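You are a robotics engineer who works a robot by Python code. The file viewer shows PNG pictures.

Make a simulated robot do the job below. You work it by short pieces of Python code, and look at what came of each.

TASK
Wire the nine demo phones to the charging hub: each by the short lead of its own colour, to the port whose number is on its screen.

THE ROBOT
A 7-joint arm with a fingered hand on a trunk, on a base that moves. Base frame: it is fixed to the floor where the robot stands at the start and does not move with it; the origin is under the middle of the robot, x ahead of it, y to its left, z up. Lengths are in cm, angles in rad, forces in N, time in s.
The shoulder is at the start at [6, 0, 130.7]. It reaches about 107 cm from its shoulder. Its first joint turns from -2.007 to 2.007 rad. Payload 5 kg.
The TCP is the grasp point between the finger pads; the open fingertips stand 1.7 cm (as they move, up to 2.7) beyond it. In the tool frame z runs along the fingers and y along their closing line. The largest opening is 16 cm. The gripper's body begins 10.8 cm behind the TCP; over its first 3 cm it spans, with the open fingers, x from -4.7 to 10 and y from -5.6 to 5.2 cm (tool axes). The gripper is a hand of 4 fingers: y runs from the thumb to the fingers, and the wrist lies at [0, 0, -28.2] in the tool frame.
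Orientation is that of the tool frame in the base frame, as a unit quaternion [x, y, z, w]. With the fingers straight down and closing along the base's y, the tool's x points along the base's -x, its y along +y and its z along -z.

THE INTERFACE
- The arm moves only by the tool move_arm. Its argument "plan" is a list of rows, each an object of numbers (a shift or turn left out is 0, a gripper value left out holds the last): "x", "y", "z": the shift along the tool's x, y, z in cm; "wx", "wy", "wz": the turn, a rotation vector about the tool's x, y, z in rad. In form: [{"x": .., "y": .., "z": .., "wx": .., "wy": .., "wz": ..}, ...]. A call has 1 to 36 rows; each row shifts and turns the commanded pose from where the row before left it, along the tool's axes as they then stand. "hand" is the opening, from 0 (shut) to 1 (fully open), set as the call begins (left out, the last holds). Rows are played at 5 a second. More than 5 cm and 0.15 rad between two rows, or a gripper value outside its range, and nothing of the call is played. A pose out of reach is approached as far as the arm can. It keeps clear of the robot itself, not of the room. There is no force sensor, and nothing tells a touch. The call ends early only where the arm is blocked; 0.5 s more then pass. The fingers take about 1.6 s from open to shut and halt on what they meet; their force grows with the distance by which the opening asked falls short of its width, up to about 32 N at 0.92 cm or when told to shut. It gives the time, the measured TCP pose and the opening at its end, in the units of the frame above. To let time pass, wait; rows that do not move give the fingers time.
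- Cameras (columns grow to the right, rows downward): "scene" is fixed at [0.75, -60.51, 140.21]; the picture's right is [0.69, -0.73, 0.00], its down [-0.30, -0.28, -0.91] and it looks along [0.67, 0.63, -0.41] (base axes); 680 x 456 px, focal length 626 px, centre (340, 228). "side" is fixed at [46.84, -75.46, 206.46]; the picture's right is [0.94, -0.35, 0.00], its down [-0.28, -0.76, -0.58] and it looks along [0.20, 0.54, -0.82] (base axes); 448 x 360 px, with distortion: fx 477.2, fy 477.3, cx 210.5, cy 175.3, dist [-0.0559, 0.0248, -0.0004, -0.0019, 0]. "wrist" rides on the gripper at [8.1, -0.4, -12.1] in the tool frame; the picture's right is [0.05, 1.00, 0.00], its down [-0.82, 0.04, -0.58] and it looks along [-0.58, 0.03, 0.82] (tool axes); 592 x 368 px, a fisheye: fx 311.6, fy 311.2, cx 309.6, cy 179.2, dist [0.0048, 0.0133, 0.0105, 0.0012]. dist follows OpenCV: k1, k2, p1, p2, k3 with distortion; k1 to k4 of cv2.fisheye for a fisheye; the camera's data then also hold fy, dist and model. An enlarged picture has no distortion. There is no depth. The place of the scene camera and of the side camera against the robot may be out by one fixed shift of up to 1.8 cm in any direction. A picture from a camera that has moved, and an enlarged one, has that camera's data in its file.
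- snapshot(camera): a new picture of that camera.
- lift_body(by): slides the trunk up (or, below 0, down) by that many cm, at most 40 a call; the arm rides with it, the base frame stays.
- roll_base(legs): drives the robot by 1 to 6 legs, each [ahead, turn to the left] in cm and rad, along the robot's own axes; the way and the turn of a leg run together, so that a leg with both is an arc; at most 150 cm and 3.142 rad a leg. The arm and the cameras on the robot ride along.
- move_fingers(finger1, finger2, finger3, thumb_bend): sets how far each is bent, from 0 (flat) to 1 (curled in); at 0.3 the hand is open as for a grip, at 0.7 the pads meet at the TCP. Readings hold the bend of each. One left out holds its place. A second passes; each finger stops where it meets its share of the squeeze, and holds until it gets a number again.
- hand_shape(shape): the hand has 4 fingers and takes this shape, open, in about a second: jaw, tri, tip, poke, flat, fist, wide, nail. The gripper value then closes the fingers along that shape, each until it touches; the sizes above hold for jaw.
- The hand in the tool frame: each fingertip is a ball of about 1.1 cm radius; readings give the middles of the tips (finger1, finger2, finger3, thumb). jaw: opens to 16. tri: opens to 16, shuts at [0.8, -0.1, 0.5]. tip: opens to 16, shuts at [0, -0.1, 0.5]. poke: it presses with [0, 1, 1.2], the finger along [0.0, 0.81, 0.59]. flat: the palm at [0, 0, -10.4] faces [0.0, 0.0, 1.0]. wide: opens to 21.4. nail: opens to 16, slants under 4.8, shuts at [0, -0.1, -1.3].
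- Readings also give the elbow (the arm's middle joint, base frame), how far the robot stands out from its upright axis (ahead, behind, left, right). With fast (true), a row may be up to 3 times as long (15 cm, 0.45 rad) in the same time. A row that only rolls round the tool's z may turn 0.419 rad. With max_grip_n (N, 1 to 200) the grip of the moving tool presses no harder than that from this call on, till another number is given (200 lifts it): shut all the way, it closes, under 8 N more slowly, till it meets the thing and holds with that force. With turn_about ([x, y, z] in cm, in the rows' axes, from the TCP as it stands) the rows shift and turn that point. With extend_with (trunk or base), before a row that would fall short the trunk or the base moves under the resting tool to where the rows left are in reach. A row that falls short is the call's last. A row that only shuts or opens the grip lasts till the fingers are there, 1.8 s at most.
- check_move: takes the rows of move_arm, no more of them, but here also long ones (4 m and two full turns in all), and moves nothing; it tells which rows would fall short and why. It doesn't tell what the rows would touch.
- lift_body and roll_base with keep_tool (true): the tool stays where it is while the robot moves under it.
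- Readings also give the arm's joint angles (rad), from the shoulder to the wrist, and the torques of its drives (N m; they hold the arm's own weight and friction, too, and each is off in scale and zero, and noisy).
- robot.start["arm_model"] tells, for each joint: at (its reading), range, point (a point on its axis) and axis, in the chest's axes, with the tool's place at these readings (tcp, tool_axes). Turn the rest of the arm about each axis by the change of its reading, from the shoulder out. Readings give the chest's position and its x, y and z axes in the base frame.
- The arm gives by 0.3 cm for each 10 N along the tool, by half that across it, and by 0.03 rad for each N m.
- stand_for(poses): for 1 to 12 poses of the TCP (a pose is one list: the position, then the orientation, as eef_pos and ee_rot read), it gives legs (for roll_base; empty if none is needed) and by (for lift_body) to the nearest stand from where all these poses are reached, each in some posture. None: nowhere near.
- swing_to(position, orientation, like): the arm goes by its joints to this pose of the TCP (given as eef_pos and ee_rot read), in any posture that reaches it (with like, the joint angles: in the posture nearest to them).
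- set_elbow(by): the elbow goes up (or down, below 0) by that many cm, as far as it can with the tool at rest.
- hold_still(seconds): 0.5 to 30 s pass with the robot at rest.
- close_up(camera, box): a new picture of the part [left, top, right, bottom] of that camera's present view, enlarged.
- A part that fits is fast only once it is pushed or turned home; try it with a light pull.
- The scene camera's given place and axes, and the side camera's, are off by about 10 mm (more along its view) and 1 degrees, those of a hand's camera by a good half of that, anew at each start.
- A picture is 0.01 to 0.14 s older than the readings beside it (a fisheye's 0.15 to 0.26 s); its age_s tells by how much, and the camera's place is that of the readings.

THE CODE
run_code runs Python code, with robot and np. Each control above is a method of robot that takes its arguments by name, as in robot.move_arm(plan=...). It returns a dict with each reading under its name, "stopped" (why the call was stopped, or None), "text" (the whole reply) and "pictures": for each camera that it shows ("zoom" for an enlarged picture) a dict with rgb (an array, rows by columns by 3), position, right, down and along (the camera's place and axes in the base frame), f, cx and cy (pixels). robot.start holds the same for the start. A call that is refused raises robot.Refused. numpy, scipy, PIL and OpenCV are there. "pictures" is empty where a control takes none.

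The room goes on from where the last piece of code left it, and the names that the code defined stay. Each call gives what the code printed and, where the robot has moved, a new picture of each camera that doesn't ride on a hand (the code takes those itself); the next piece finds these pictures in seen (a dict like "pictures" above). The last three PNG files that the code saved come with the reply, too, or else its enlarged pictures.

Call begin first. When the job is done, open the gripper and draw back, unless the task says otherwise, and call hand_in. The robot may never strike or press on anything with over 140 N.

Request:
begin()

```text
The code runs in /workdir/runs/start0.
clock: 0.0
eef_pos: [40.93, -31.68, 127.72]
ee_rot: [0.001, 1.0, 0.0, 0.0]
gripper_width: 16.0
shape: jaw
bend: [0.3, 0.3, 0.3, 0.3]
fingertips: [[2.94, 8.96, 0.67], [0.01, 9.04, 0.72], [-3.0, 8.97, 0.71], [0.03, -9.23, 0.41]]
joint angles: [1.272, 0.175, 0.595, 1.841, -0.494, 1.367, -2.595]
joint torques: [-1.01, -16.01, 1.73, -12.08, -0.1, -0.08, 0.21]
elbow: [10.77, -8.89, 168.39]
trunk travel left (down, up): [-91.6, 7.4]
robot x, y, heading: [-0.0, 0.15, 0.003]
stands out: [47.5, 30.2, 34.5, 42.5]
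chest position: [-0.04, -0.08, 130.66]
chest axes: [[1.0, 0.0, 0.0], [0.0, 1.0, 0.0], [0.0, 0.0, 1.0]]
at 0 s; pictures: scene, side
```

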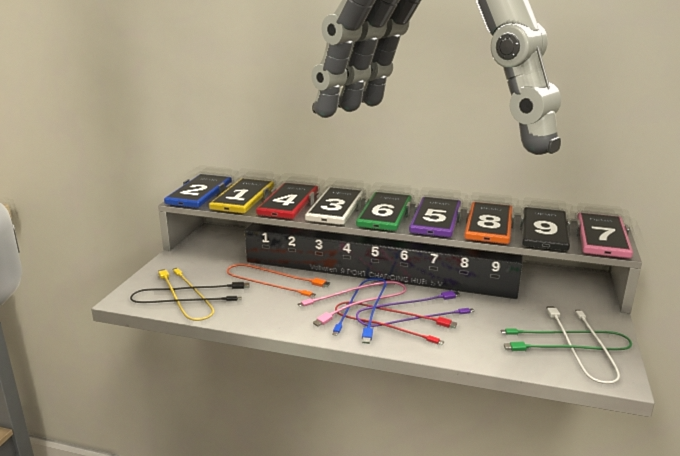

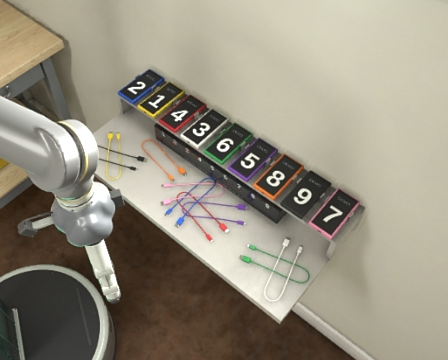

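```python
import json
from PIL import Image
s=robot.start
for k,v in s.items():
    if k!='pictures': print(k, v)
for c,p in s['pictures'].items():
    print(c,{k:v for k,v in p.items() if k!='rgb'})
def save(p,name): Image.fromarray(p['rgb'] if isinstance(p,dict) else p).save(name)
r=robot.close_up(camera='scene',box=[150,160,420,340]); save(r['pictures']['zoom'],'a.png')
print({k:v for k,v in r['pictures']['zoom'].items() if k!='rgb'}, r['pictures']['zoom']['rgb'].shape)
r=robot.close_up(camera='scene',box=[380,180,660,400]); save(r['pictures']['zoom'],'b.png')
r=robot.snapshot(camera='wrist'); save(r['pictures']['wrist'],'c.png')
print({k:v for k,v in r['pictures']['wrist'].items() if k!='rgb'})
```

```text
stopped None
text clock: 0.0
eef_pos: [40.93, -31.68, 127.72]
ee_rot: [0.001, 1.0, 0.0, 0.0]
gripper_width: 16.0
shape: jaw
bend: [0.3, 0.3, 0.3, 0.3]
fingertips: [[2.94, 8.96, 0.67], [0.01, 9.04, 0.72], [-3.0, 8.97, 0.71], [0.03, -9.23, 0.41]]
joint angles: [1.272, 0.175, 0.595, 1.841, -0.494, 1.367, -2.595]
joint torques: [-1.01, -16.01, 1.73, -12.08, -0.1, -0.08, 0.21]
elbow: [10.77, -8.89, 168.39]
trunk travel left (down, up): [-91.6, 7.4]
robot x, y, heading: [-0.0, 0.15, 0.003]
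stands out: [47.5, 30.2, 34.5, 42.5]
chest position: [-0.04, -0.08, 130.66]
chest axes: [[1.0, 0.0, 0.0], [0.0, 1.0, 0.0], [0.0, 0.0, 1.0]]
clock 0.0
eef_pos [40.93, -31.68, 127.72]
ee_rot [0.001, 1.0, 0.0, 0.0]
gripper_width 16.0
shape jaw
bend [0.3, 0.3, 0.3, 0.3]
fingertips [[2.94, 8.96, 0.67], [0.01, 9.04, 0.72], [-3.0, 8.97, 0.71], [0.03, -9.23, 0.41]]
joint angles [1.272, 0.175, 0.595, 1.841, -0.494, 1.367, -2.595]
joint torques [-1.01, -16.01, 1.73, -12.08, -0.1, -0.08, 0.21]
elbow [10.77, -8.89, 168.39]
trunk travel left (down, up) [-91.6, 7.4]
robot x, y, heading [-0.0, 0.15, 0.003]
stands out [47.5, 30.2, 34.5, 42.5]
chest position [-0.04, -0.08, 130.66]
chest axes [[1.0, 0.0, 0.0], [0.0, 1.0, 0.0], [0.0, 0.0, 1.0]]
arm_model {'at': [1.27165, 0.17436, 0.59516, 1.84202, -0.49358, 1.36589, -2.596], 'range': [[-1.95477, 1.95477], [-0.31416, 2.70526], [-2.56563, 2.56563], [0.03491, 2.56563], [-2.86234, 2.86234], [-2.86234, 2.86234], [-3.00197, 3.00197]], 'point': [[6.0, 0.0, -9.99], [6.0, 0.0, 0.01], [6.59, -1.92, 11.44], [11.04, -8.84, 37.54], [21.29, -17.0, 36.08], [40.92, -31.63, 25.33], [40.92, -31.64, 18.33]], 'axis': [[0.0, 0.0, -1.0], [0.9556, 0.2947, 0.0], [0.0511, -0.1657, 0.9848], [0.6286, 0.7717, 0.0972], [0.734, -0.5472, -0.4021], [0.741, 0.4477, -0.5004], [0.0002, -0.0009, -1.0]], 'slides': [False, False, False, False, False, False, False], 'tcp': [40.92, -31.66, -2.84], 'tool_axes': [[-1.0, 0.0015, -0.0002], [0.0015, 1.0, -0.0009], [0.0002, -0.0009, -1.0]]}
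scene {'position': array([  0.75, -60.51, 140.21]), 'right': array([ 0.6853, -0.7283,  0.    ]), 'down': array([-0.2957, -0.2783, -0.9139]), 'along': array([ 0.6655,  0.6263, -0.406 ]), 'f': 626.4, 'cx': 340.0, 'cy': 228.0, 'age_s': 0.109}
wrist {'position': array([ 32.88, -31.95, 139.8 ]), 'right': array([-0.0516,  0.9986, -0.0017]), 'down': array([0.8159, 0.0431, 0.5767]), 'along': array([ 0.576 ,  0.0284, -0.817 ]), 'f': 311.6, 'cx': 309.6, 'cy': 179.2, 'fy': 311.2, 'dist': array([0.0048, 0.0133, 0.0105, 0.0012]), 'model': 'fisheye', 'age_s': 0.22}
side {'position': array([ 46.84, -75.46, 206.46]), 'right': array([ 0.9371, -0.349 ,  0.    ]), 'down': array([-0.2845, -0.7639, -0.5792]), 'along': array([ 0.2022,  0.5428, -0.8152]), 'f': 477.2, 'cx': 210.5, 'cy': 175.3, 'fy': 477.3, 'dist': array([-0.0559,  0.0248, -0.0004, -0.0019,  0.    ]), 'model': 'radial', 'age_s': 0.085}
{'position': array([  0.75, -60.51, 140.21]), 'right': array([ 0.6853, -0.7283,  0.    ]), 'down': array([-0.2957, -0.2783, -0.9139]), 'along': array([ 0.6655,  0.6263, -0.406 ]), 'f': 1577.7, 'cx': 478.5, 'cy': 172.6, 'age_s': 0.109} (456, 680, 3)
{'position': array([ 32.88, -31.95, 139.8 ]), 'right': array([-0.0516,  0.9986, -0.0017]), 'down': array([0.8159, 0.0431, 0.5767]), 'along': array([ 0.576 ,  0.0284, -0.817 ]), 'f': 311.6, 'cx': 309.6, 'cy': 179.2, 'fy': 311.2, 'dist': array([0.0048, 0.0133, 0.0105, 0.0012]), 'model': 'fisheye', 'age_s': 0.22}
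at 0 s; pictures: a.png, b.png, c.png
```

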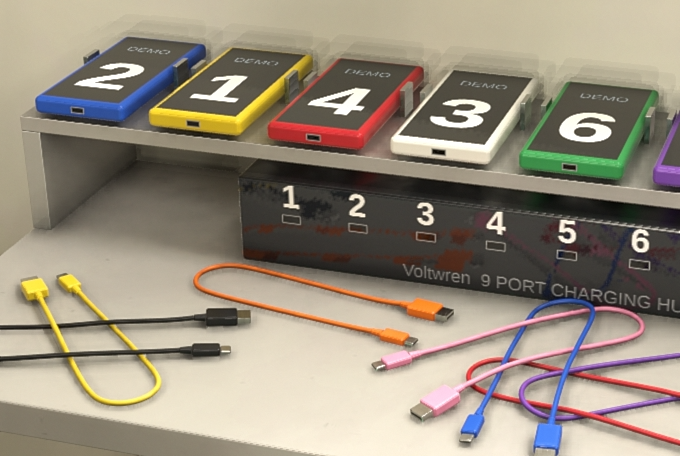

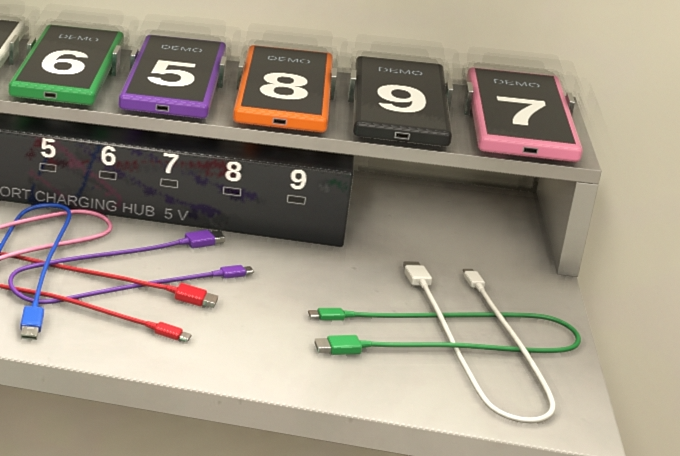

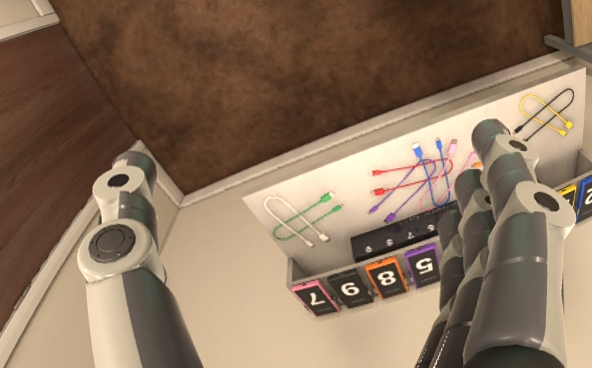

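```python
import cv2
from scipy.spatial.transform import Rotation as Rot
from PIL import ImageDraw
np.set_printoptions(precision=3,suppress=True,linewidth=160)
def ray(p,u,v):
    fx=p['f']; fy=p.get('fy',fx)
    K=np.array([[fx,0,p['cx']],[0,fy,p['cy']],[0,0,1.]])
    pt=np.array([[[u,v]]],float)
    m=p.get('model')
    if m=='fisheye': x,y=cv2.fisheye.undistortPoints(pt,K,np.array(p['dist'],float))[0,0]
    elif m=='radial': x,y=cv2.undistortPoints(pt,K,np.array(p['dist'],float))[0,0]
    else: x,y=(u-p['cx'])/fx,(v-p['cy'])/fy
    d=x*np.array(p['right'])+y*np.array(p['down'])+np.array(p['along'])
    return np.array(p['position'],float),d/np.linalg.norm(d)
def proj(p,X):
    X=np.atleast_2d(np.array(X,float))-p['position']
    c=np.stack([X@p['right'],X@p['down'],X@p['along']],1)
    fx=p['f']; fy=p.get('fy',fx); m=p.get('model')
    x=c[:,0]/c[:,2]; y=c[:,1]/c[:,2]
    if m=='fisheye':
        r=np.hypot(c[:,0],c[:,1]); th=np.arctan2(r,c[:,2]); k=p['dist']
        td=th*(1+k[0]*th**2+k[1]*th**4+k[2]*th**6+k[3]*th**8)
        x=c[:,0]/np.maximum(r,1e-9)*td; y=c[:,1]/np.maximum(r,1e-9)*td
    elif m=='radial':
        k1,k2,p1,p2,k3=p['dist']; r2=x*x+y*y; f=1+k1*r2+k2*r2**2+k3*r2**3
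        x,y=x*f+2*p1*x*y+p2*(r2+2*x*x), y*f+p1*(r2+2*y*y)+2*p2*x*y
    return np.stack([fx*x+p['cx'],fy*y+p['cy']],1)
def tri(obs):
    A=np.zeros((3,3));b=np.zeros(3);rs=[]
    for p,u,v in obs:
        o,d=ray(p,u,v);M=np.eye(3)-np.outer(d,d);A+=M;b+=M@o;rs.append((o,M))
    X=np.linalg.solve(A,b)
    return X,[round(float(np.linalg.norm(M@(X-o))),2) for o,M in rs]
def onz(p,u,v,z):
    o,d=ray(p,u,v);return o+d*(z-o[2])/d[2]
P=robot.start['pictures']
for nm,a,b,c in [('front right corner',(653,402),(282,321),(243,196)),('7',(604,234),(334,213),(316,299)),('5',(434,216),(252,161),(424,267)),('8',(489,223),(276,178),(387,279)),('greenA',(516,346),(244,258),(326,198))]:
    print(nm,tri([(P['scene'],*a),(P['side'],*b)]),tri([(P['scene'],*a),(P['side'],*b),(P['wrist'],*c)]))
print('2',tri([(P['scene'],194,189),(P['side'],137,87)]))
r=robot.close_up(camera='side',box=[80,60,260,230]); save(r['pictures']['zoom'],'a.png')
r=robot.close_up(camera='side',box=[180,150,380,330]); save(r['pictures']['zoom'],'b.png')
r=robot.close_up(camera='scene',box=[290,270,480,360]); save(r['pictures']['zoom'],'c.png')
```

```text
front right corner (array([ 78.133, -44.677,  85.141]), [0.37, 0.37]) (array([ 77.762, -44.808,  85.055]), [0.35, 0.64, 0.66])
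7 (array([100.741, -26.479,  96.834]), [0.77, 0.77]) (array([100.583, -26.636,  96.662]), [0.61, 0.97, 0.52])
5 (array([86.983, -2.158, 96.966]), [0.15, 0.15]) (array([86.879, -2.376, 96.906]), [0.07, 0.35, 0.4])
8 (array([ 90.927, -10.533,  97.088]), [0.55, 0.55]) (array([ 90.835, -10.682,  97.058]), [0.44, 0.68, 0.27])
greenA (array([ 75.57 , -25.519,  86.419]), [0.56, 0.56]) (array([ 75.293, -25.883,  86.715]), [0.39, 0.77, 0.4])
2 (array([63.74 , 37.323, 98.268]), [0.06, 0.06])
at 0 s; pictures: a.png, b.png, c.png
```

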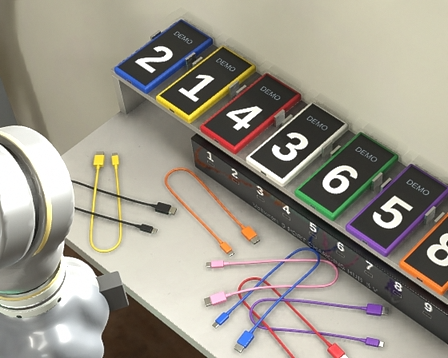

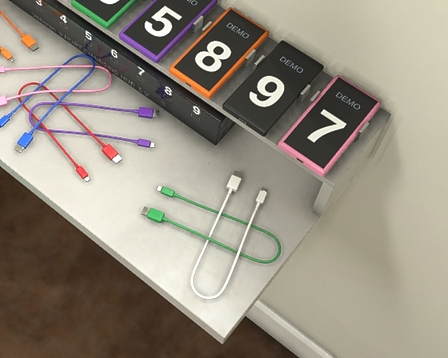

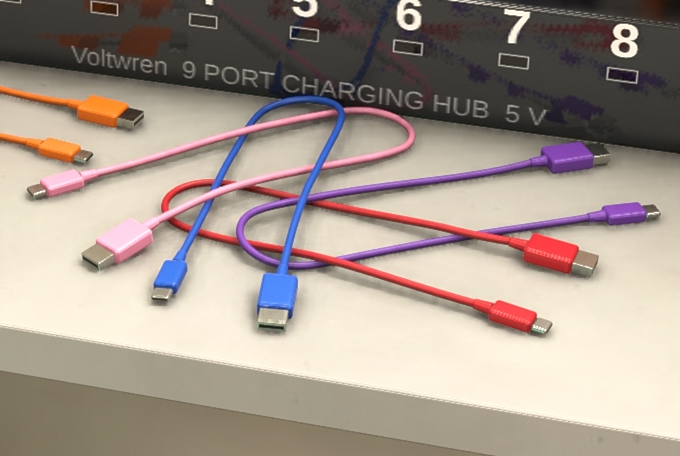

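```python
import time
ST={}
def upd(r):
    ST['r']=r; ST['p']=np.array(r['eef_pos'],float); ST['R']=Rot.from_quat(r['ee_rot']).as_matrix(); return r
upd(robot.start)
def rows_to(p0,R0,p1,R1,step=4.0,astep=0.12):
    rv=Rot.from_matrix(R0.T@R1).as_rotvec(); d=np.array(p1,float)-p0
    n=max(1,int(np.ceil(max(np.linalg.norm(d)/step,np.linalg.norm(rv)/astep)-1e-9)))
    rows=[];R=R0.copy();dR=Rot.from_rotvec(rv/n).as_matrix()
    for i in range(n):
        s=R.T@d/n; w=rv/n
        rows.append(dict(x=float(s[0]),y=float(s[1]),z=float(s[2]),wx=float(w[0]),wy=float(w[1]),wz=float(w[2]))); R=R@dR
    return rows
def play(rows,**kw):
    for i in range(0,len(rows),36):
        r=upd(robot.move_arm(plan=rows[i:i+36],**kw))
        if r['stopped']: print('STOPPED',r['stopped']); break
    return r
def goto(p,R=None,step=4.0,astep=0.12,**kw):
    R=ST['R'] if R is None else R
    return play(rows_to(ST['p'],ST['R'],p,R,step,astep),**kw)
r=goto([40.9,-31.7,113]); print(r['text']); print(r['pictures'].keys())
r=upd(robot.hand_shape(shape='nail')); print(r['text'])
r=play([{}]*5,hand=0.15); print(r['text'])
save(robot.snapshot(camera='wrist')['pictures']['wrist'],'a.png')
save(robot.close_up(camera='scene',box=[280,60,680,330])['pictures']['zoom'],'b.png')
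```

```text
clock: 1.3
eef_pos: [40.97, -31.65, 112.94]
ee_rot: [0.001, 1.0, 0.0, -0.001]
gripper_width: 16.0
shape: jaw
bend: [0.3, 0.3, 0.3, 0.3]
fingertips: [[3.01, 8.95, 0.62], [0.08, 8.99, 0.62], [-2.98, 8.93, 0.55], [0.03, -9.23, 0.41]]
joint angles: [1.189, 0.377, 0.527, 2.012, -0.511, 0.953, -2.337]
joint torques: [-0.68, -19.39, 3.04, -9.51, -0.07, -0.1, 0.18]
elbow: [14.28, -15.28, 165.51]
joints allow a turn about the tool's z of: [6.283, -1.047]
trunk travel left (down, up): [-91.6, 7.4]
robot x, y, heading: [-0.0, 0.15, 0.003]
stands out: [47.7, 30.2, 34.5, 42.5]
chest position: [-0.04, -0.05, 130.67]
chest axes: [[1.0, 0.0, 0.0], [0.0, 1.0, -0.0003], [0.0, 0.0003, 1.0]]
dict_keys([])
clock: 2.2
eef_pos: [40.93, -31.85, 112.98]
ee_rot: [0.001, 1.0, 0.0, 0.0]
gripper_width: 16.0
shape: nail
bend: [0.05, 0.3, 0.05, 0.25]
fingertips: [[3.08, 12.02, -1.02], [0.08, 8.99, 0.62], [-2.96, 12.0, -1.05], [-0.03, -9.25, 0.39]]
joint angles: [1.192, 0.377, 0.527, 2.012, -0.51, 0.951, -2.339]
joint torques: [-1.01, -19.72, 2.83, -9.89, -0.15, -0.13, 0.25]
elbow: [14.28, -15.28, 165.51]
trunk travel left (down, up): [-91.6, 7.4]
robot x, y, heading: [-0.0, 0.15, 0.003]
stands out: [47.6, 30.2, 34.5, 42.7]
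chest position: [-0.04, -0.08, 130.66]
chest axes: [[1.0, 0.0, 0.0], [0.0, 1.0, 0.0], [0.0, 0.0, 1.0]]
clock: 5.8
eef_pos: [40.94, -31.86, 112.98]
ee_rot: [0.001, 1.0, 0.0, 0.0]
gripper_width: 2.32
shape: nail
bend: [0.08, 0.7, 0.02, 0.54]
fingertips: [[3.04, 11.61, -0.72], [0.02, 2.23, -1.1], [-2.99, 12.39, -1.32], [0.0, -2.5, -1.39]]
joint angles: [1.192, 0.377, 0.527, 2.012, -0.51, 0.951, -2.339]
joint torques: [-0.79, -19.31, 3.05, -9.91, -0.05, -0.01, 0.19]
elbow: [14.28, -15.28, 165.51]
joints allow a turn about the tool's z of: [6.283, -1.047]
trunk travel left (down, up): [-91.6, 7.4]
robot x, y, heading: [-0.0, 0.15, 0.003]
stands out: [47.6, 30.2, 34.5, 40.8]
chest position: [-0.03, -0.09, 130.66]
chest axes: [[1.0, 0.0, 0.0], [0.0, 1.0, 0.0001], [0.0, -0.0001, 1.0]]
at 6 s; pictures: scene, side, a.png, b.png
```

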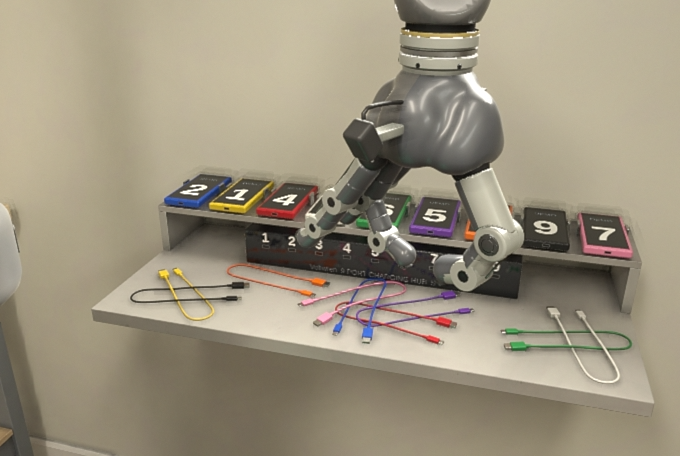

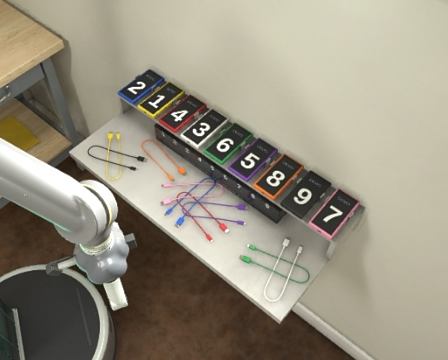

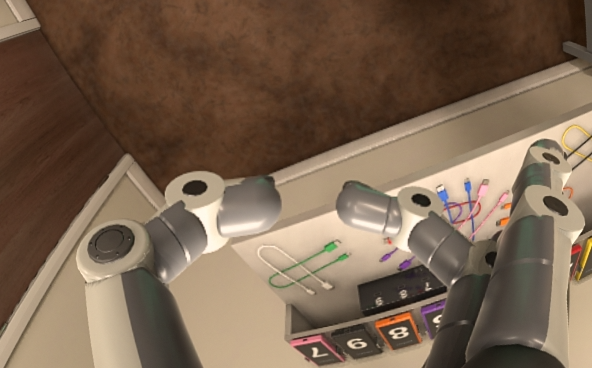

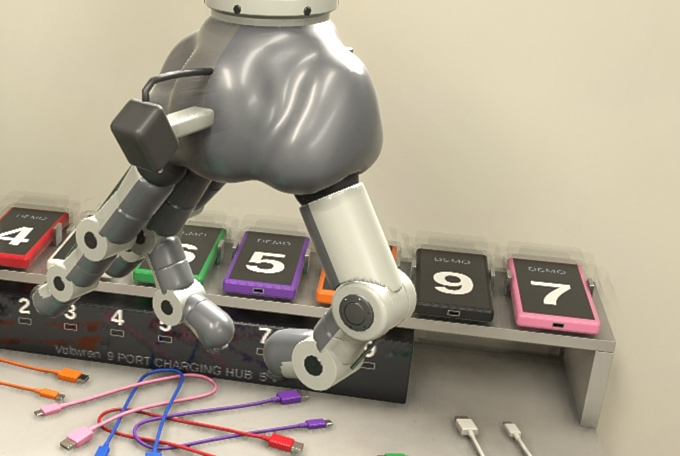

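```python
def frame(x,z):
    z=np.array(z,float);z/=np.linalg.norm(z);x=np.array(x,float);x-=z*(x@z);x/=np.linalg.norm(x);return np.stack([x,np.cross(z,x),z],1)
sc=P['scene']
p=np.array([38,-29,116.]); x=sc['position']-p; x/=np.linalg.norm(x); z=np.array([0,0,-1.]); z-=x*(x@z)
r=goto(p,frame(x,z)); print(r['eef_pos'],r['joint angles'])
def zoom_at(cam,X,half,asp=None):
    p=robot.snapshot(camera=cam)['pictures'][cam]
    u,v=proj(p,X)[0]; H,W=p['rgb'].shape[:2]; hh=half*H/W
    u=np.clip(u,half,W-half); v=np.clip(v,hh,H-hh)
    return robot.close_up(camera=cam,box=[float(u-half),float(v-hh),float(u+half),float(v+hh)])['pictures']['zoom']
ims=[]
for sh,h in [('nail',0.15),('nail',0.06),('tip',0.15),('tip',0.06)]:
    if ST['r']['shape']!=sh: upd(robot.hand_shape(shape=sh))
    r=play([{}]*5,hand=h); print(sh,r['gripper_width'],r['bend'],r['fingertips'])
    z=zoom_at('scene',ST['p']-ST['R'][:,2]*2+ST['R'][:,1]*1,110); ims.append(z['rgb']); print(z['f'],np.linalg.norm(ST['p']-sc['position']))
save(np.vstack([np.hstack(ims[:2]),np.hstack(ims[2:])]),'a.png')
```

```text
[37.94, -29.04, 116.14] [0.913, 0.351, 0.515, 2.042, -1.028, 1.318, -2.655]
nail 2.36 [0.08, 0.69, 0.02, 0.54] [[3.06, 11.49, -0.73], [0.02, 2.23, -1.1], [-3.07, 12.35, -1.41], [0.0, -2.5, -1.39]]
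1936.2 54.33777599423812
nail 0.94 [0.02, 0.73, 0.02, 0.59] [[3.01, 12.51, -1.44], [0.01, 1.56, -1.22], [-2.98, 12.44, -1.55], [0.05, -1.75, -1.34]]
1936.2 54.33777599423812
tip 2.41 [0.01, 0.64, 0.03, 0.64] [[3.01, 12.51, -1.44], [-0.06, 2.28, 0.6], [-2.97, 12.18, -1.15], [0.01, -2.46, 0.36]]
1935.3 54.34461702873616
tip 0.96 [0.03, 0.68, 0.02, 0.68] [[2.96, 12.25, -1.15], [0.03, 1.52, 0.64], [-2.98, 12.36, -1.47], [0.02, -1.85, 0.41]]
1935.3 54.34461702873616
at 17 s; pictures: scene, side, a.png
```

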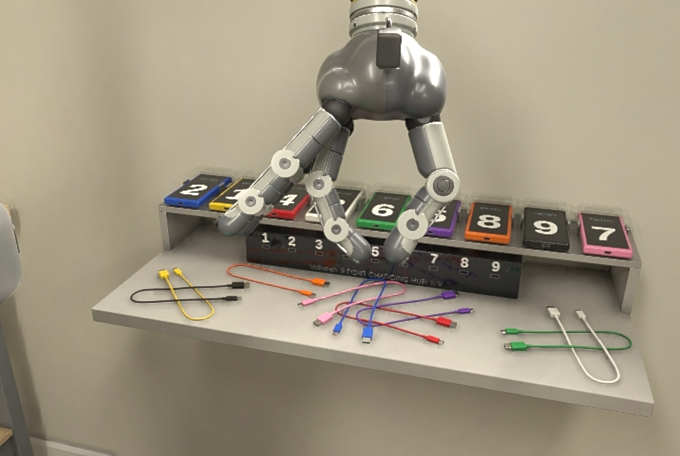

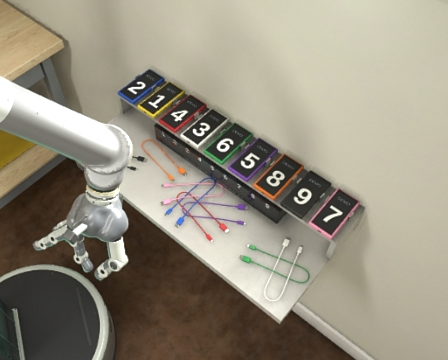

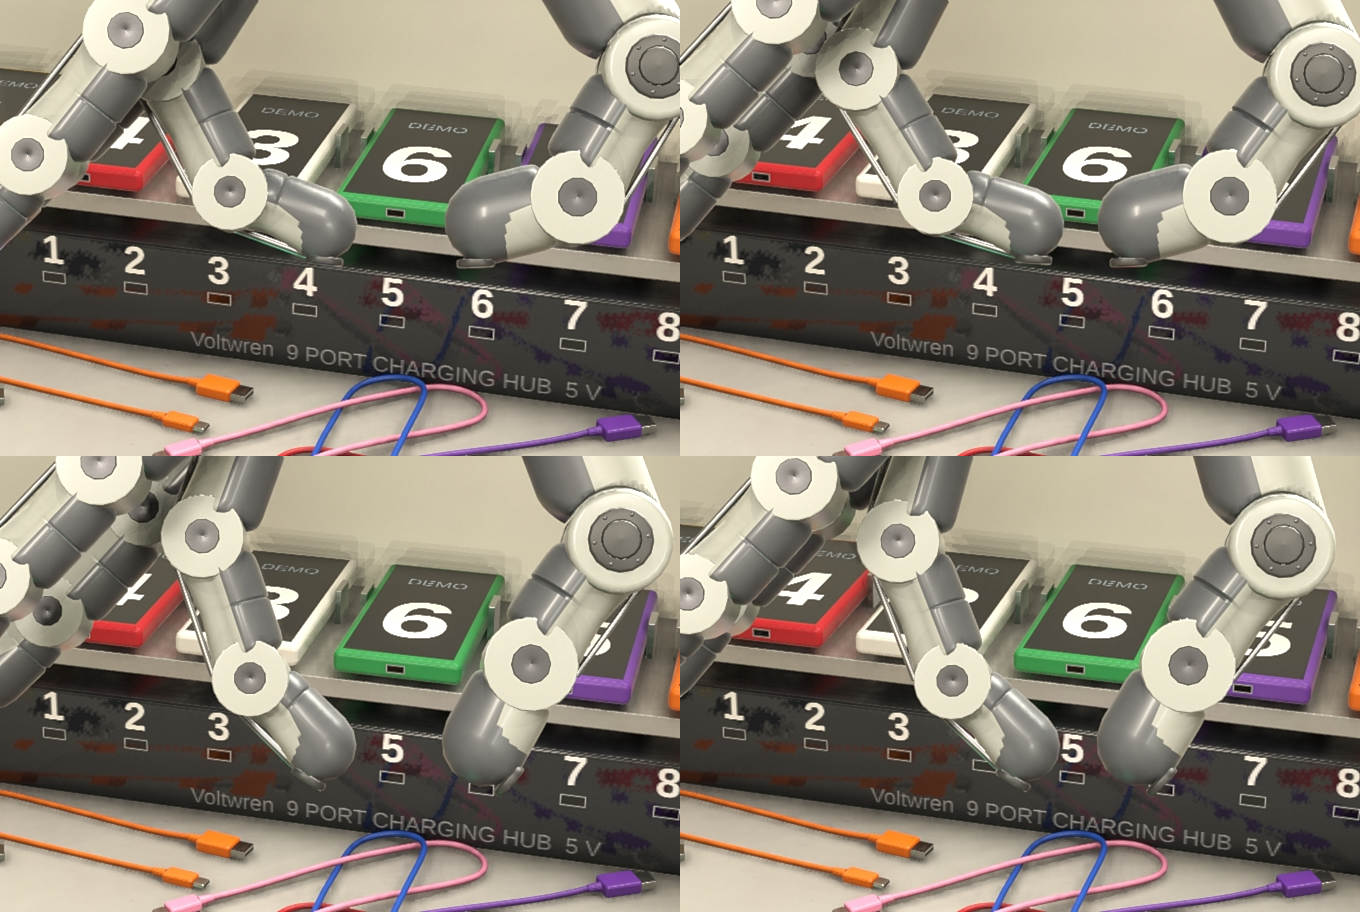

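```python
r=goto([42,-8,126],frame([-1,0,0],[0,0,-1])); print(r['eef_pos'],r['joint angles'],r['elbow'])
r=upd(robot.roll_base(legs=[[0,-0.9],[21,0],[0,1.425]])); print(r['text'])
```

```text
[41.93, -7.89, 126.19] [0.913, -0.119, 0.649, 2.159, -0.265, 1.272, -2.238] [7.09, 2.88, 169.46]
clock: 27.1
eef_pos: [53.61, -2.32, 126.21]
ee_rot: [-0.261, 0.965, 0.002, -0.002]
gripper_width: 0.96
shape: tip
bend: [0.03, 0.68, 0.02, 0.68]
fingertips: [[2.96, 12.25, -1.15], [0.01, 1.57, 0.61], [-2.97, 12.5, -1.5], [0.02, -1.85, 0.41]]
joint angles: [0.909, -0.117, 0.648, 2.157, -0.267, 1.272, -2.234]
joint torques: [-0.48, -8.82, -0.43, -11.38, -0.08, -0.05, 0.19]
elbow: [18.02, -11.08, 169.54]
trunk travel left (down, up): [-91.6, 7.4]
robot x, y, heading: [13.37, -16.74, 0.526]
stands out: [48.5, 30.2, 34.5, 34.5]
chest position: [13.25, -16.63, 130.78]
chest axes: [[0.8649, 0.5019, 0.0], [-0.5019, 0.8649, -0.0002], [-0.0001, 0.0002, 1.0]]
at 27 s; pictures: scene, side
```

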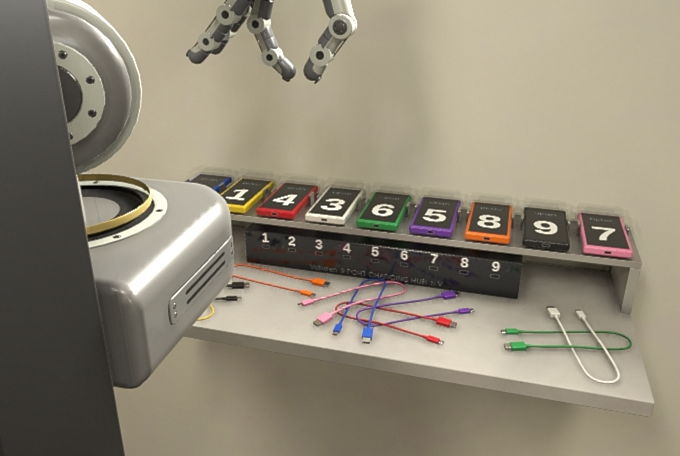

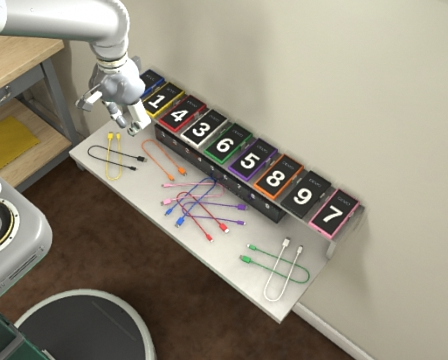

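```python
ANG=0.525
def Wm(a=None):
    a=ANG if a is None else a
    return np.array([[np.cos(a),-np.sin(a),0],[np.sin(a),np.cos(a),0],[0,0,1]])
W=Wm()
def B(n,t=None,z=None): return W@(np.array(n,float) if t is None else np.array([n,t,z],float))
def T(p): return np.array(p,float)@W
def ori(yaw=0,tilt=0,roll=0):
    # camera on the near side; tilt>0 leans fingers toward yaw direction; roll about the heading axis
    R0=np.array([[-1,0,0],[0,1,0],[0,0,-1.]])
    return W@Rot.from_euler('z',yaw).as_matrix()@Rot.from_euler('x',roll).as_matrix()@Rot.from_euler('y',-tilt).as_matrix()@R0
print(ori(0,0.5)[:,2]@W)
def snap(cam='wrist'): return robot.snapshot(camera=cam)['pictures'][cam]
def zbox(cam,u,v,half):
    Wd,H={'wrist':(592,368),'scene':(680,456),'side':(448,360)}[cam]; hh=half*H/Wd
    u=np.clip(u,half,Wd-half); v=np.clip(v,hh,H-hh)
    return robot.close_up(camera=cam,box=[float(u-half),float(v-hh),float(u+half),float(v+hh)])['pictures']['zoom']
upd(robot.hand_shape(shape='jaw'))
r=goto(B(52,-36,106),ori(0,0.15),hand=1.0); print(r['text'])
robot.hold_still(seconds=0.5)
w=snap(); save(w,'a.png')
z=zbox('wrist',310,190,120); save(z,'b.png'); print({k:v for k,v in z.items() if k!='rgb'},z['rgb'].shape); print({k:v for k,v in w.items() if k!='rgb'})
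z=zbox('wrist',310,190,50); save(z,'c.png')
```

```text
[ 0.479  0.    -0.878]
clock: 30.4
eef_pos: [62.89, -5.35, 106.09]
ee_rot: [-0.258, 0.963, 0.019, 0.072]
gripper_width: 15.92
shape: jaw
bend: [0.29, 0.3, 0.3, 0.3]
fingertips: [[2.96, 8.92, 0.92], [-0.02, 9.01, 0.66], [-3.04, 8.97, 0.66], [-0.03, -9.26, 0.4]]
joint angles: [0.806, 0.403, 0.482, 2.232, -0.443, 0.49, -1.784]
joint torques: [-0.51, -18.12, 3.21, -8.15, -0.05, -0.27, 0.2]
elbow: [36.69, -17.3, 164.84]
joints allow a turn about the tool's z of: [6.283, -1.745]
trunk travel left (down, up): [-91.6, 7.4]
robot x, y, heading: [13.37, -16.74, 0.526]
stands out: [52.9, 30.2, 34.5, 34.5]
chest position: [13.29, -16.67, 130.78]
chest axes: [[0.865, 0.5017, -0.0001], [-0.5017, 0.865, 0.0002], [0.0002, -0.0001, 1.0]]
{'position': array([ 54.62, -10.61, 116.87]), 'right': array([-0.544,  0.839, -0.008]), 'down': array([0.603, 0.397, 0.692]), 'along': array([ 0.584,  0.372, -0.722]), 'f': 712.0, 'cx': 294.7, 'cy': 268.3, 'age_s': 0.236} (592, 592, 3)
{'position': array([ 54.62, -10.61, 116.87]), 'right': array([-0.544,  0.839, -0.008]), 'down': array([0.603, 0.397, 0.692]), 'along': array([ 0.584,  0.372, -0.722]), 'f': 311.6, 'cx': 309.6, 'cy': 179.2, 'fy': 311.2, 'dist': array([0.005, 0.013, 0.011, 0.001]), 'model': 'fisheye', 'age_s': 0.236}
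at 31 s; pictures: scene, side, a.png, b.png, c.png
```

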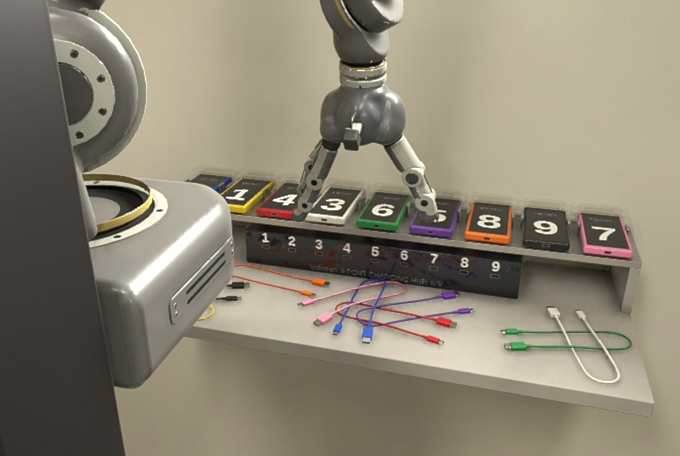

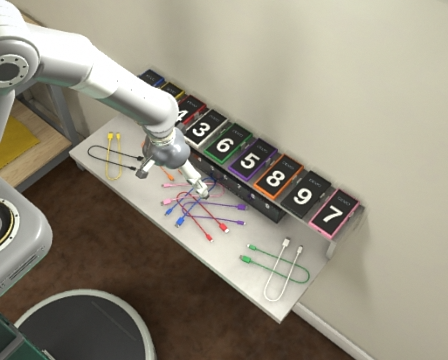

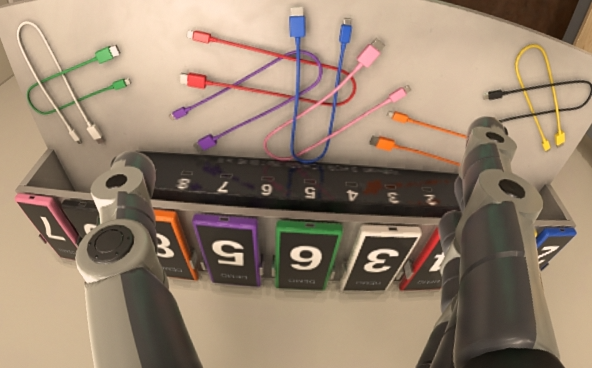

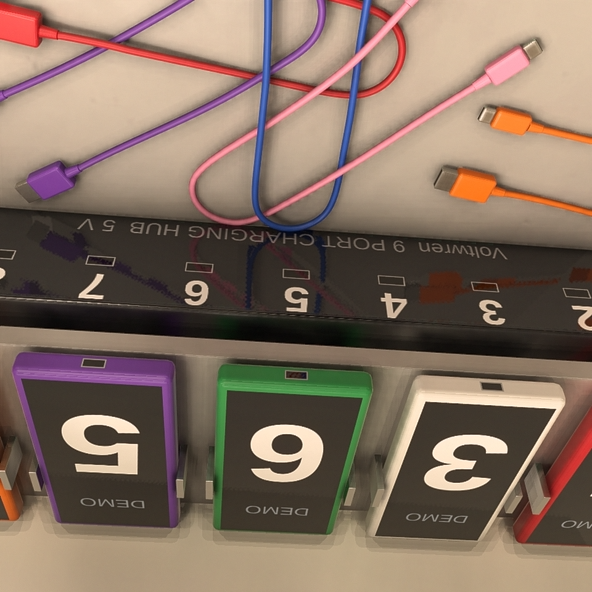

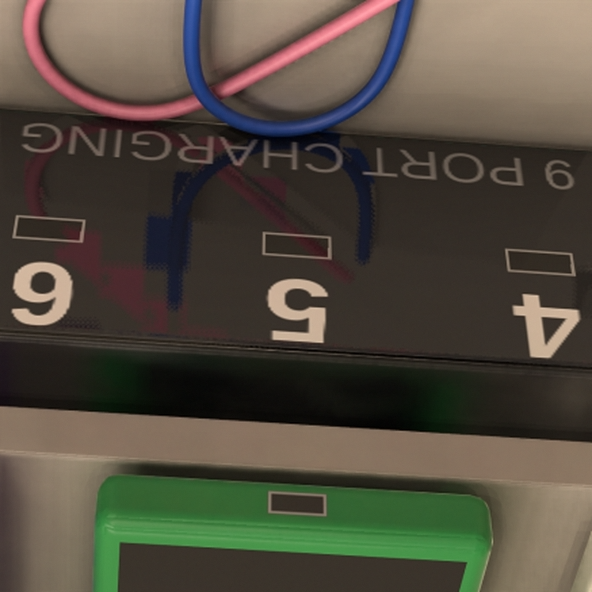

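```python
V1=z
def rect(p,o,ex,ey,w,h,s):
    # ortho picture of a plane (table frame), centre o, right ex, down ey, w x h cm, s px/cm
    o=np.array(o,float);ex=np.array(ex,float);ey=np.array(ey,float)
    nx,ny=int(round(w*s)),int(round(h*s))
    gx,gy=np.meshgrid((np.arange(nx)+.5)/s-w/2,(np.arange(ny)+.5)/s-h/2)
    X=(o+gx[...,None]*ex+gy[...,None]*ey).reshape(-1,3)@W.T
    uv=proj(p,X).reshape(ny,nx,2).astype(np.float32)-0.5
    return cv2.remap(p['rgb'],uv[...,0],uv[...,1],cv2.INTER_CUBIC)
r=goto(B(54,-36,95),ori(0,0.55)); print(r['eef_pos'],r['joint angles'])
robot.hold_still(seconds=0.5)
w=snap(); save(w,'a.png')
V2=zbox('wrist',310,210,50); save(V2,'b.png')
z=zbox('wrist',310,210,130); save(z,'c.png')
```

```text
[65.0, -3.85, 94.86] [0.574, 0.7, 0.119, 2.395, -0.255, -0.55, -1.532]
at 33 s; pictures: scene, side, a.png, b.png, c.png
```

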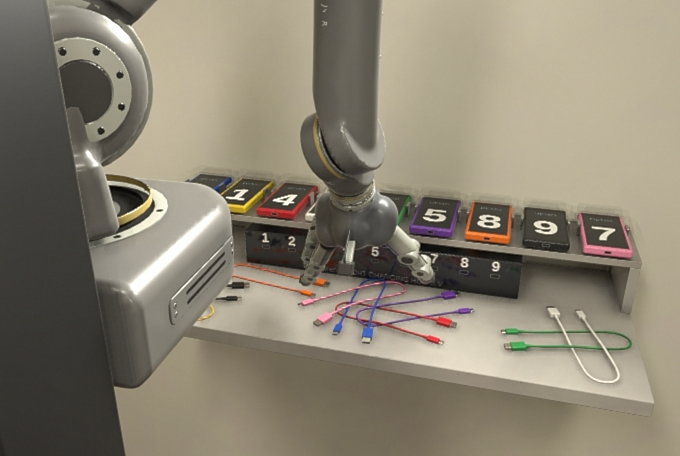

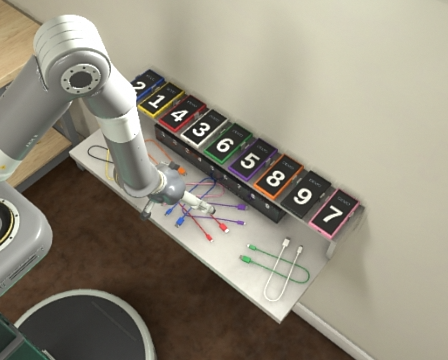

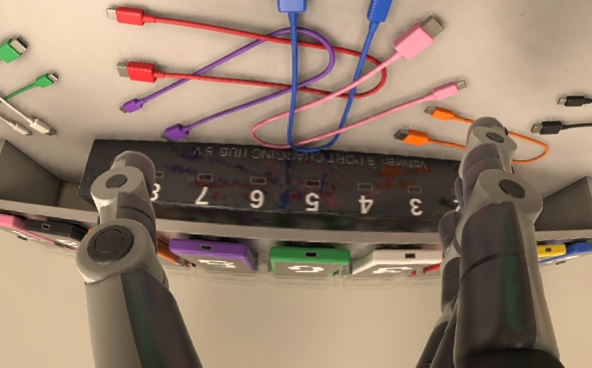

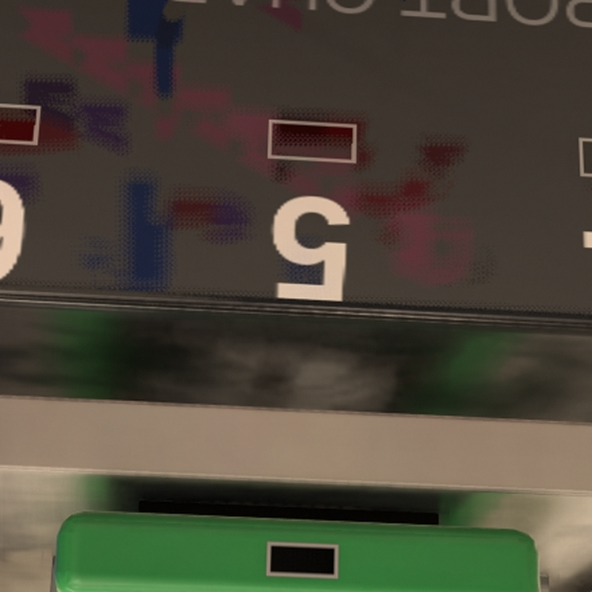

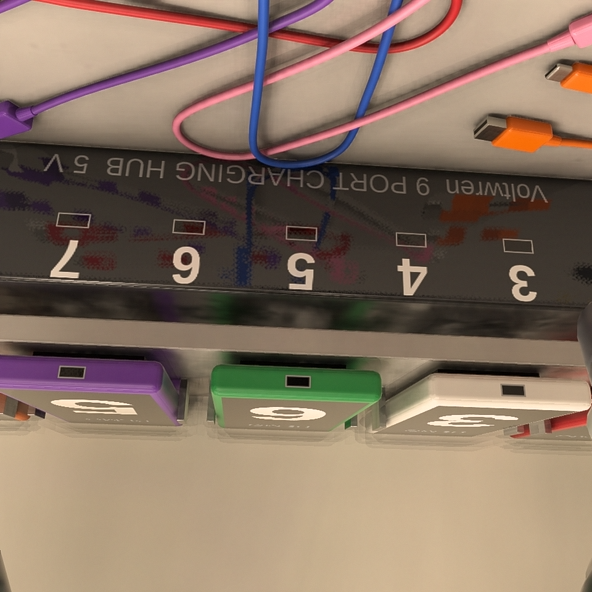

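```python
V3=z
for nm,a,b in [('hub5',(296.5,246),(312.5,141.5)),('h5 a',(263,233),(270,120.5)),('h5 c',(330,259),(355.5,162.5)),('green',(297,503.5),(302.5,560)),('g a',(269,492),(268,543)),('g c',(325.5,515.5),(337,577))]:
    X,e=tri([(V1,*a),(V2,*b)]); print(nm,T(X),e)
for nm,a,b in [('hub6',(48.5,228.5),(188.5,227.5)),('hub4',(540,262.5),(411,240))]:
    X,e=tri([(V1,*a),(V3,*b)]); print(nm,T(X),e)
```

```text
hub5 [ 68.404 -35.344  89.686] [0.04, 0.04]
h5 a [ 68.389 -36.049  89.354] [0.04, 0.04]
h5 c [ 68.417 -34.641  90.017] [0.04, 0.04]
green [ 68.423 -35.309  96.381] [0.02, 0.02]
g a [ 68.408 -35.826  96.154] [0.01, 0.01]
g c [ 68.453 -34.789  96.605] [0.02, 0.02]
hub6 [ 68.163 -40.491  89.724] [0.03, 0.03]
hub4 [ 68.564 -30.234  89.714] [0.02, 0.02]
at 33 s; pictures: none, as the robot has not moved
```

```python
goto(B(50,-45,115),ori(0,0)); goto(B(38,-58,122),ori(-1.5,0)); r=goto(B(33,-60,122),ori(-3.4,0.2)); print(r['joint angles'],r['stopped'])
robot.hold_still(seconds=0.5)
w=snap(); save(np.ascontiguousarray(w['rgb'][::-1,::-1]),'a.png')
```

```text
[1.059, 0.281, 0.133, 1.847, -0.571, 1.4, 0.578] None
at 42 s; pictures: scene, side, a.png
```

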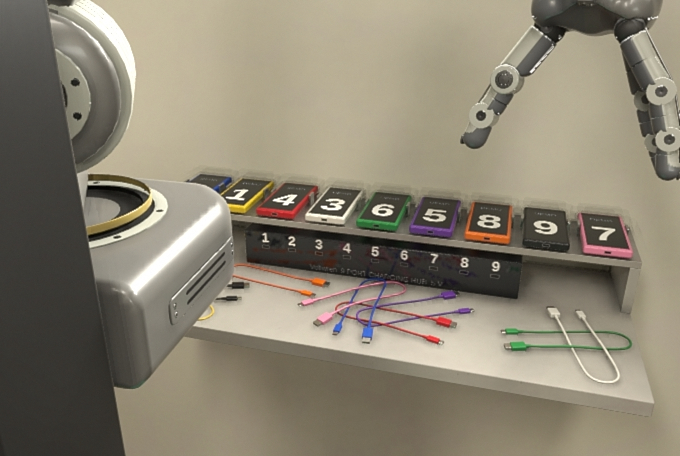

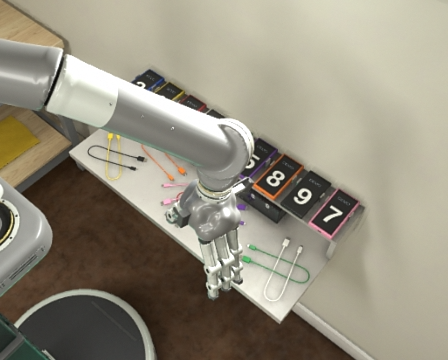

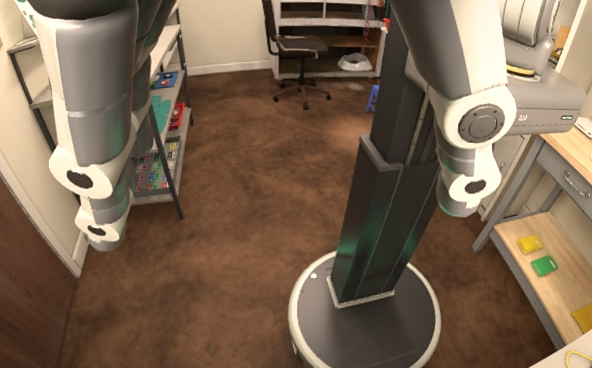

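```python
goto(B(38,-58,122),ori(-1.5,0)); goto(B(52,-45,115),ori(0,0))
r=upd(robot.roll_base(legs=[[-9,0]])); print(r['robot x, y, heading'],T(r['eef_pos']))
ANG=0.487; W=Wm()
c0=T(Wm(0.525)@np.array([68.4,-35.33,0])); print(c0)
HUB={i:np.array([c0[0],c0[1]+(5-i)*5.12,89.7]) for i in range(1,10)}
COL=['blue','yellow','red','white','green','purple','orange','black','pink']
NUM=dict(zip(COL,[2,1,4,3,6,5,8,9,7]))
PH={c:np.array([c0[0],c0[1]+(4-i)*9.2,96.4]) for i,c in enumerate(COL)}
def wz(X,half=50,w=None):
    w=snap() if w is None else w
    u,v=proj(w,B(X))[0]
    z=zbox('wrist',u,v,half); z['Rt']=ST['R'].copy(); z['pt']=ST['p'].copy(); return z
goto(B(53,c0[1],100),ori(0,0.4)); upd(robot.hold_still(seconds=0.5)); print(ST['r']['joint angles'])
w=snap()
a=rect(w,[c0[0],c0[1],93],[0,-1,0],[0,0,-1],90,16,14); save(a,'a.png')
t0=time.time(); z=wz(HUB[5],w=w); print(time.time()-t0)
save(rect(z,HUB[5],[0,-1,0],[0,0,-1],4,3,100),'b.png')
```

```text
[5.17, -20.99, 0.529] [ 42.911 -44.928 115.04 ]
[ 69.693 -32.706   0.   ]
[0.499, 0.592, 0.209, 2.18, -0.686, 0.0, -1.19]
1.2091937065124512
at 53 s; pictures: scene, side, a.png, b.png
```

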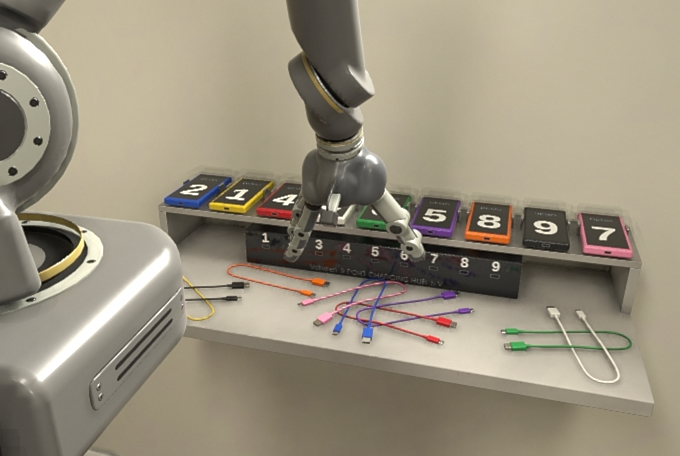

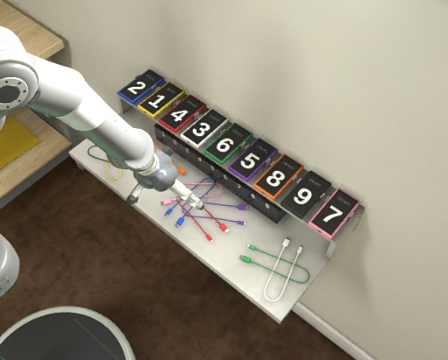

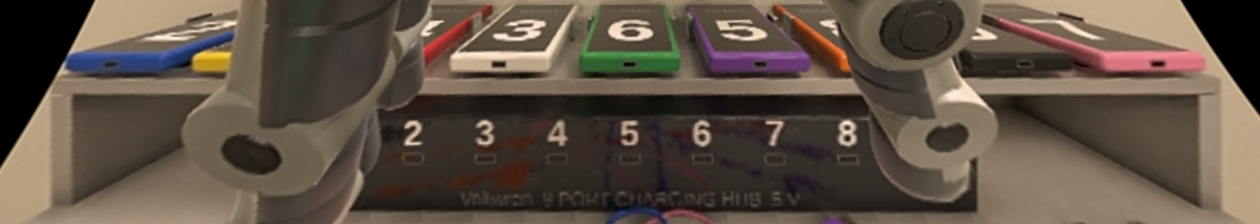

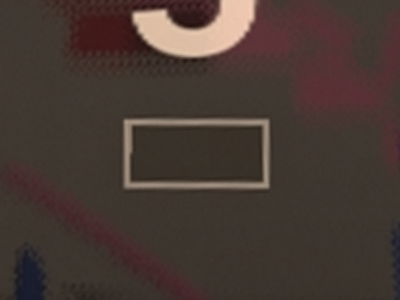

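```python
HUB={i:np.array([c0[0],c0[1]+(5-i)*5.17,89.67]) for i in range(1,10)}
PH={c:np.array([c0[0],c0[1]+(4-i)*9.35,96.4]) for i,c in enumerate(COL)}
def ring(wo,ho,b,s,pad,bg):
    ss=4; nx=int(round((wo+2*pad)*s))|1; ny=int(round((ho+2*pad)*s))|1
    gx,gy=np.meshgrid((np.arange(nx*ss)+.5)/(s*ss)-nx/2/s,(np.arange(ny*ss)+.5)/(s*ss)-ny/2/s)
    im=np.full(gx.shape,bg,np.float32); im[(abs(gx)<wo/2)&(abs(gy)<ho/2)]=1; im[(abs(gx)<wo/2-b)&(abs(gy)<ho/2-b)]=0
    return cv2.GaussianBlur(cv2.resize(im,(nx,ny),interpolation=cv2.INTER_AREA),(0,0),1.2)
def subpix(m):
    _,v,_,(x,y)=cv2.minMaxLoc(m); dx=dy=0
    if 0<x<m.shape[1]-1: dx=(m[y,x-1]-m[y,x+1])/(2*(m[y,x-1]-2*m[y,x]+m[y,x+1])-1e-9)
    if 0<y<m.shape[0]-1: dy=(m[y-1,x]-m[y+1,x])/(2*(m[y-1,x]-2*m[y,x]+m[y+1,x])-1e-9)
    return x+dx,y+dy,v
def findport(z,X,kind,w=3.6,h=2.4):
    s=100; im=rect(z,X,[0,-1,0],[0,0,-1],w,h,s)
    g=im.astype(np.float32).min(2)
    tp=ring(1.45,0.70,0.07,s,0.06,0) if kind=='A' else ring(1.07,0.46,0.06,s,-0.015,1)
    x,y,v=subpix(cv2.matchTemplate(g,tp,cv2.TM_CCOEFF_NORMED))
    x+=tp.shape[1]/2; y+=tp.shape[0]/2
    Y=np.array(X)+[0,-(x/s-w/2),-(y/s-h/2)]
    im=im.copy(); cv2.drawMarker(im,(int(x),int(y)),(0,255,255),cv2.MARKER_CROSS,14,1)
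    return Y,v,im
OBS=[]; TH=[]
def collect(keys):
    upd(robot.hold_still(seconds=0.6)); w=snap()
    for k in keys:
        X=HUB[k] if k in HUB else PH[k]
        u,v=proj(w,B(X))[0]
        if not(20<u<572 and 20<v<348): continue
        z=wz(X,w=w); Y,sc_,im=findport(z,X,'A' if k in HUB else 'C')
        OBS.append(dict(k=k,z=z,uv=proj(z,B(Y))[0],sc=sc_,Y=Y,view=ST['r']['clock'])); TH.append(cv2.resize(im,(150,100),interpolation=cv2.INTER_AREA))
def sheet(ims,n):
    ims=list(ims); 
    while len(ims)%n: ims.append(np.zeros_like(ims[0]))
    return np.vstack([np.hstack(ims[i:i+n]) for i in range(0,len(ims),n)])
tc=c0[1]
views=[((53,tc,100),(0,0.4),[3,5,7,'white','green','purple']),
((61,tc,95),(0,0.6),[4,5,6,'green']),
((61,tc+18,95),(0,0.6),[1,2,'red']),
((60,tc+30,98),(0,0.5),['blue','yellow']),
((56,tc+20,99),(-0.5,0.4),[1,2,3,'red','white']),
((56,tc+22,101),(0.5,0.3),['blue','yellow']),
((56,tc-5,99),(0.55,0.4),[3,4,5,'white','green']),
((56,tc+5,99),(-0.55,0.4),[5,6,7,'purple','green']),
((61,tc-18,95),(0,0.6),[8,9,'orange']),
((60,tc-32,98),(0,0.5),['black','pink']),
((56,tc-22,99),(0.5,0.4),[7,8,9,'orange','purple']),
((56,tc-26,101),(-0.5,0.3),['black','pink']),
((58,tc,108),(0,0.05),[3,5,7,'green','white','purple'])]
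for p,o,keys in views:
    r=goto(B(p),ori(*o)); collect(keys); print(T(ST['p']),r['joint angles'])
print([(o['k'],round(o['sc'],2)) for o in OBS])
save(sheet(TH,9),'a.png')
```

```text
[ 52.949 -32.666  99.86 ] [0.503, 0.59, 0.209, 2.182, -0.684, -0.01, -1.189]
[ 61.33  -32.737  95.23 ] [0.248, 0.799, -0.052, 2.04, -0.449, -0.379, -1.141]
[ 60.715 -14.623  95.07 ] [-0.312, 0.805, -0.225, 2.084, 0.017, -0.368, -1.157]
[59.868 -2.825 97.93 ] [-0.606, 0.766, -0.311, 1.972, 0.077, -0.033, -1.166]
[ 56.146 -12.589  99.13 ] [-0.698, 0.745, -0.527, 2.023, 0.19, 0.216, -0.981]
[ 56.144 -10.755 100.92 ] [0.124, 0.63, 0.253, 2.016, -0.195, 0.265, -1.916]
[ 55.715 -37.741  98.68 ] [0.986, 0.829, 0.607, 1.915, -0.365, 0.368, -2.515]
[ 56.163 -27.749  99.23 ] [-0.304, 0.686, -0.417, 2.077, 0.347, 0.108, -1.354]
[ 60.943 -50.818  95.07 ] [1.026, 0.972, 0.494, 1.798, -0.686, -0.019, -1.66]
[ 60.204 -64.673  97.99 ] [1.295, 1.15, 0.785, 1.443, -0.829, 0.536, -2.1]
[ 55.851 -54.515  99.   ] [1.354, 1.11, 0.908, 1.611, -0.901, 0.744, -2.531]
[ 56.07  -58.761 100.81 ] [0.979, 0.84, 0.45, 1.651, -0.778, 0.553, -1.349]
[ 57.94  -32.492 108.18 ] [0.726, 0.719, 0.661, 1.707, -0.819, 1.005, -1.637]
[(3, 0.97), (5, 0.98), (7, 0.98), ('white', 0.9), ('green', 0.91), ('purple', 0.89), (4, 0.96), (5, 0.9), (6, 0.97), ('green', 0.9), (1, 0.92), (2, 0.96), ('red', 0.88), ('blue', 0.85), ('yellow', 0.88), (1, 0.95), (2, 0.96), (3, 0.92), ('red', 0.89), ('white', 0.89), ('blue', 0.89), ('yellow', 0.84), (3, 0.96), (4, 0.93), (5, 0.95), ('white', 0.89), ('green', 0.88), (5, 0.94), (6, 0.95), (7, 0.96), ('purple', 0.88), ('green', 0.89), (8, 0.93), (9, 0.97), ('orange', 0.86), ('black', 0.9), ('pink', 0.91), (7, 0.96), (8, 0.96), (9, 0.97), ('orange', 0.91), ('purple', 0.89), ('black', 0.88), ('pink',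 0.9), (3, 0.93), (5, 0.94), (7, 0.96), ('green', 0.89), ('white', 0.9), ('purple', 0.91)]
at 81 s; pictures: scene, side, a.png
```

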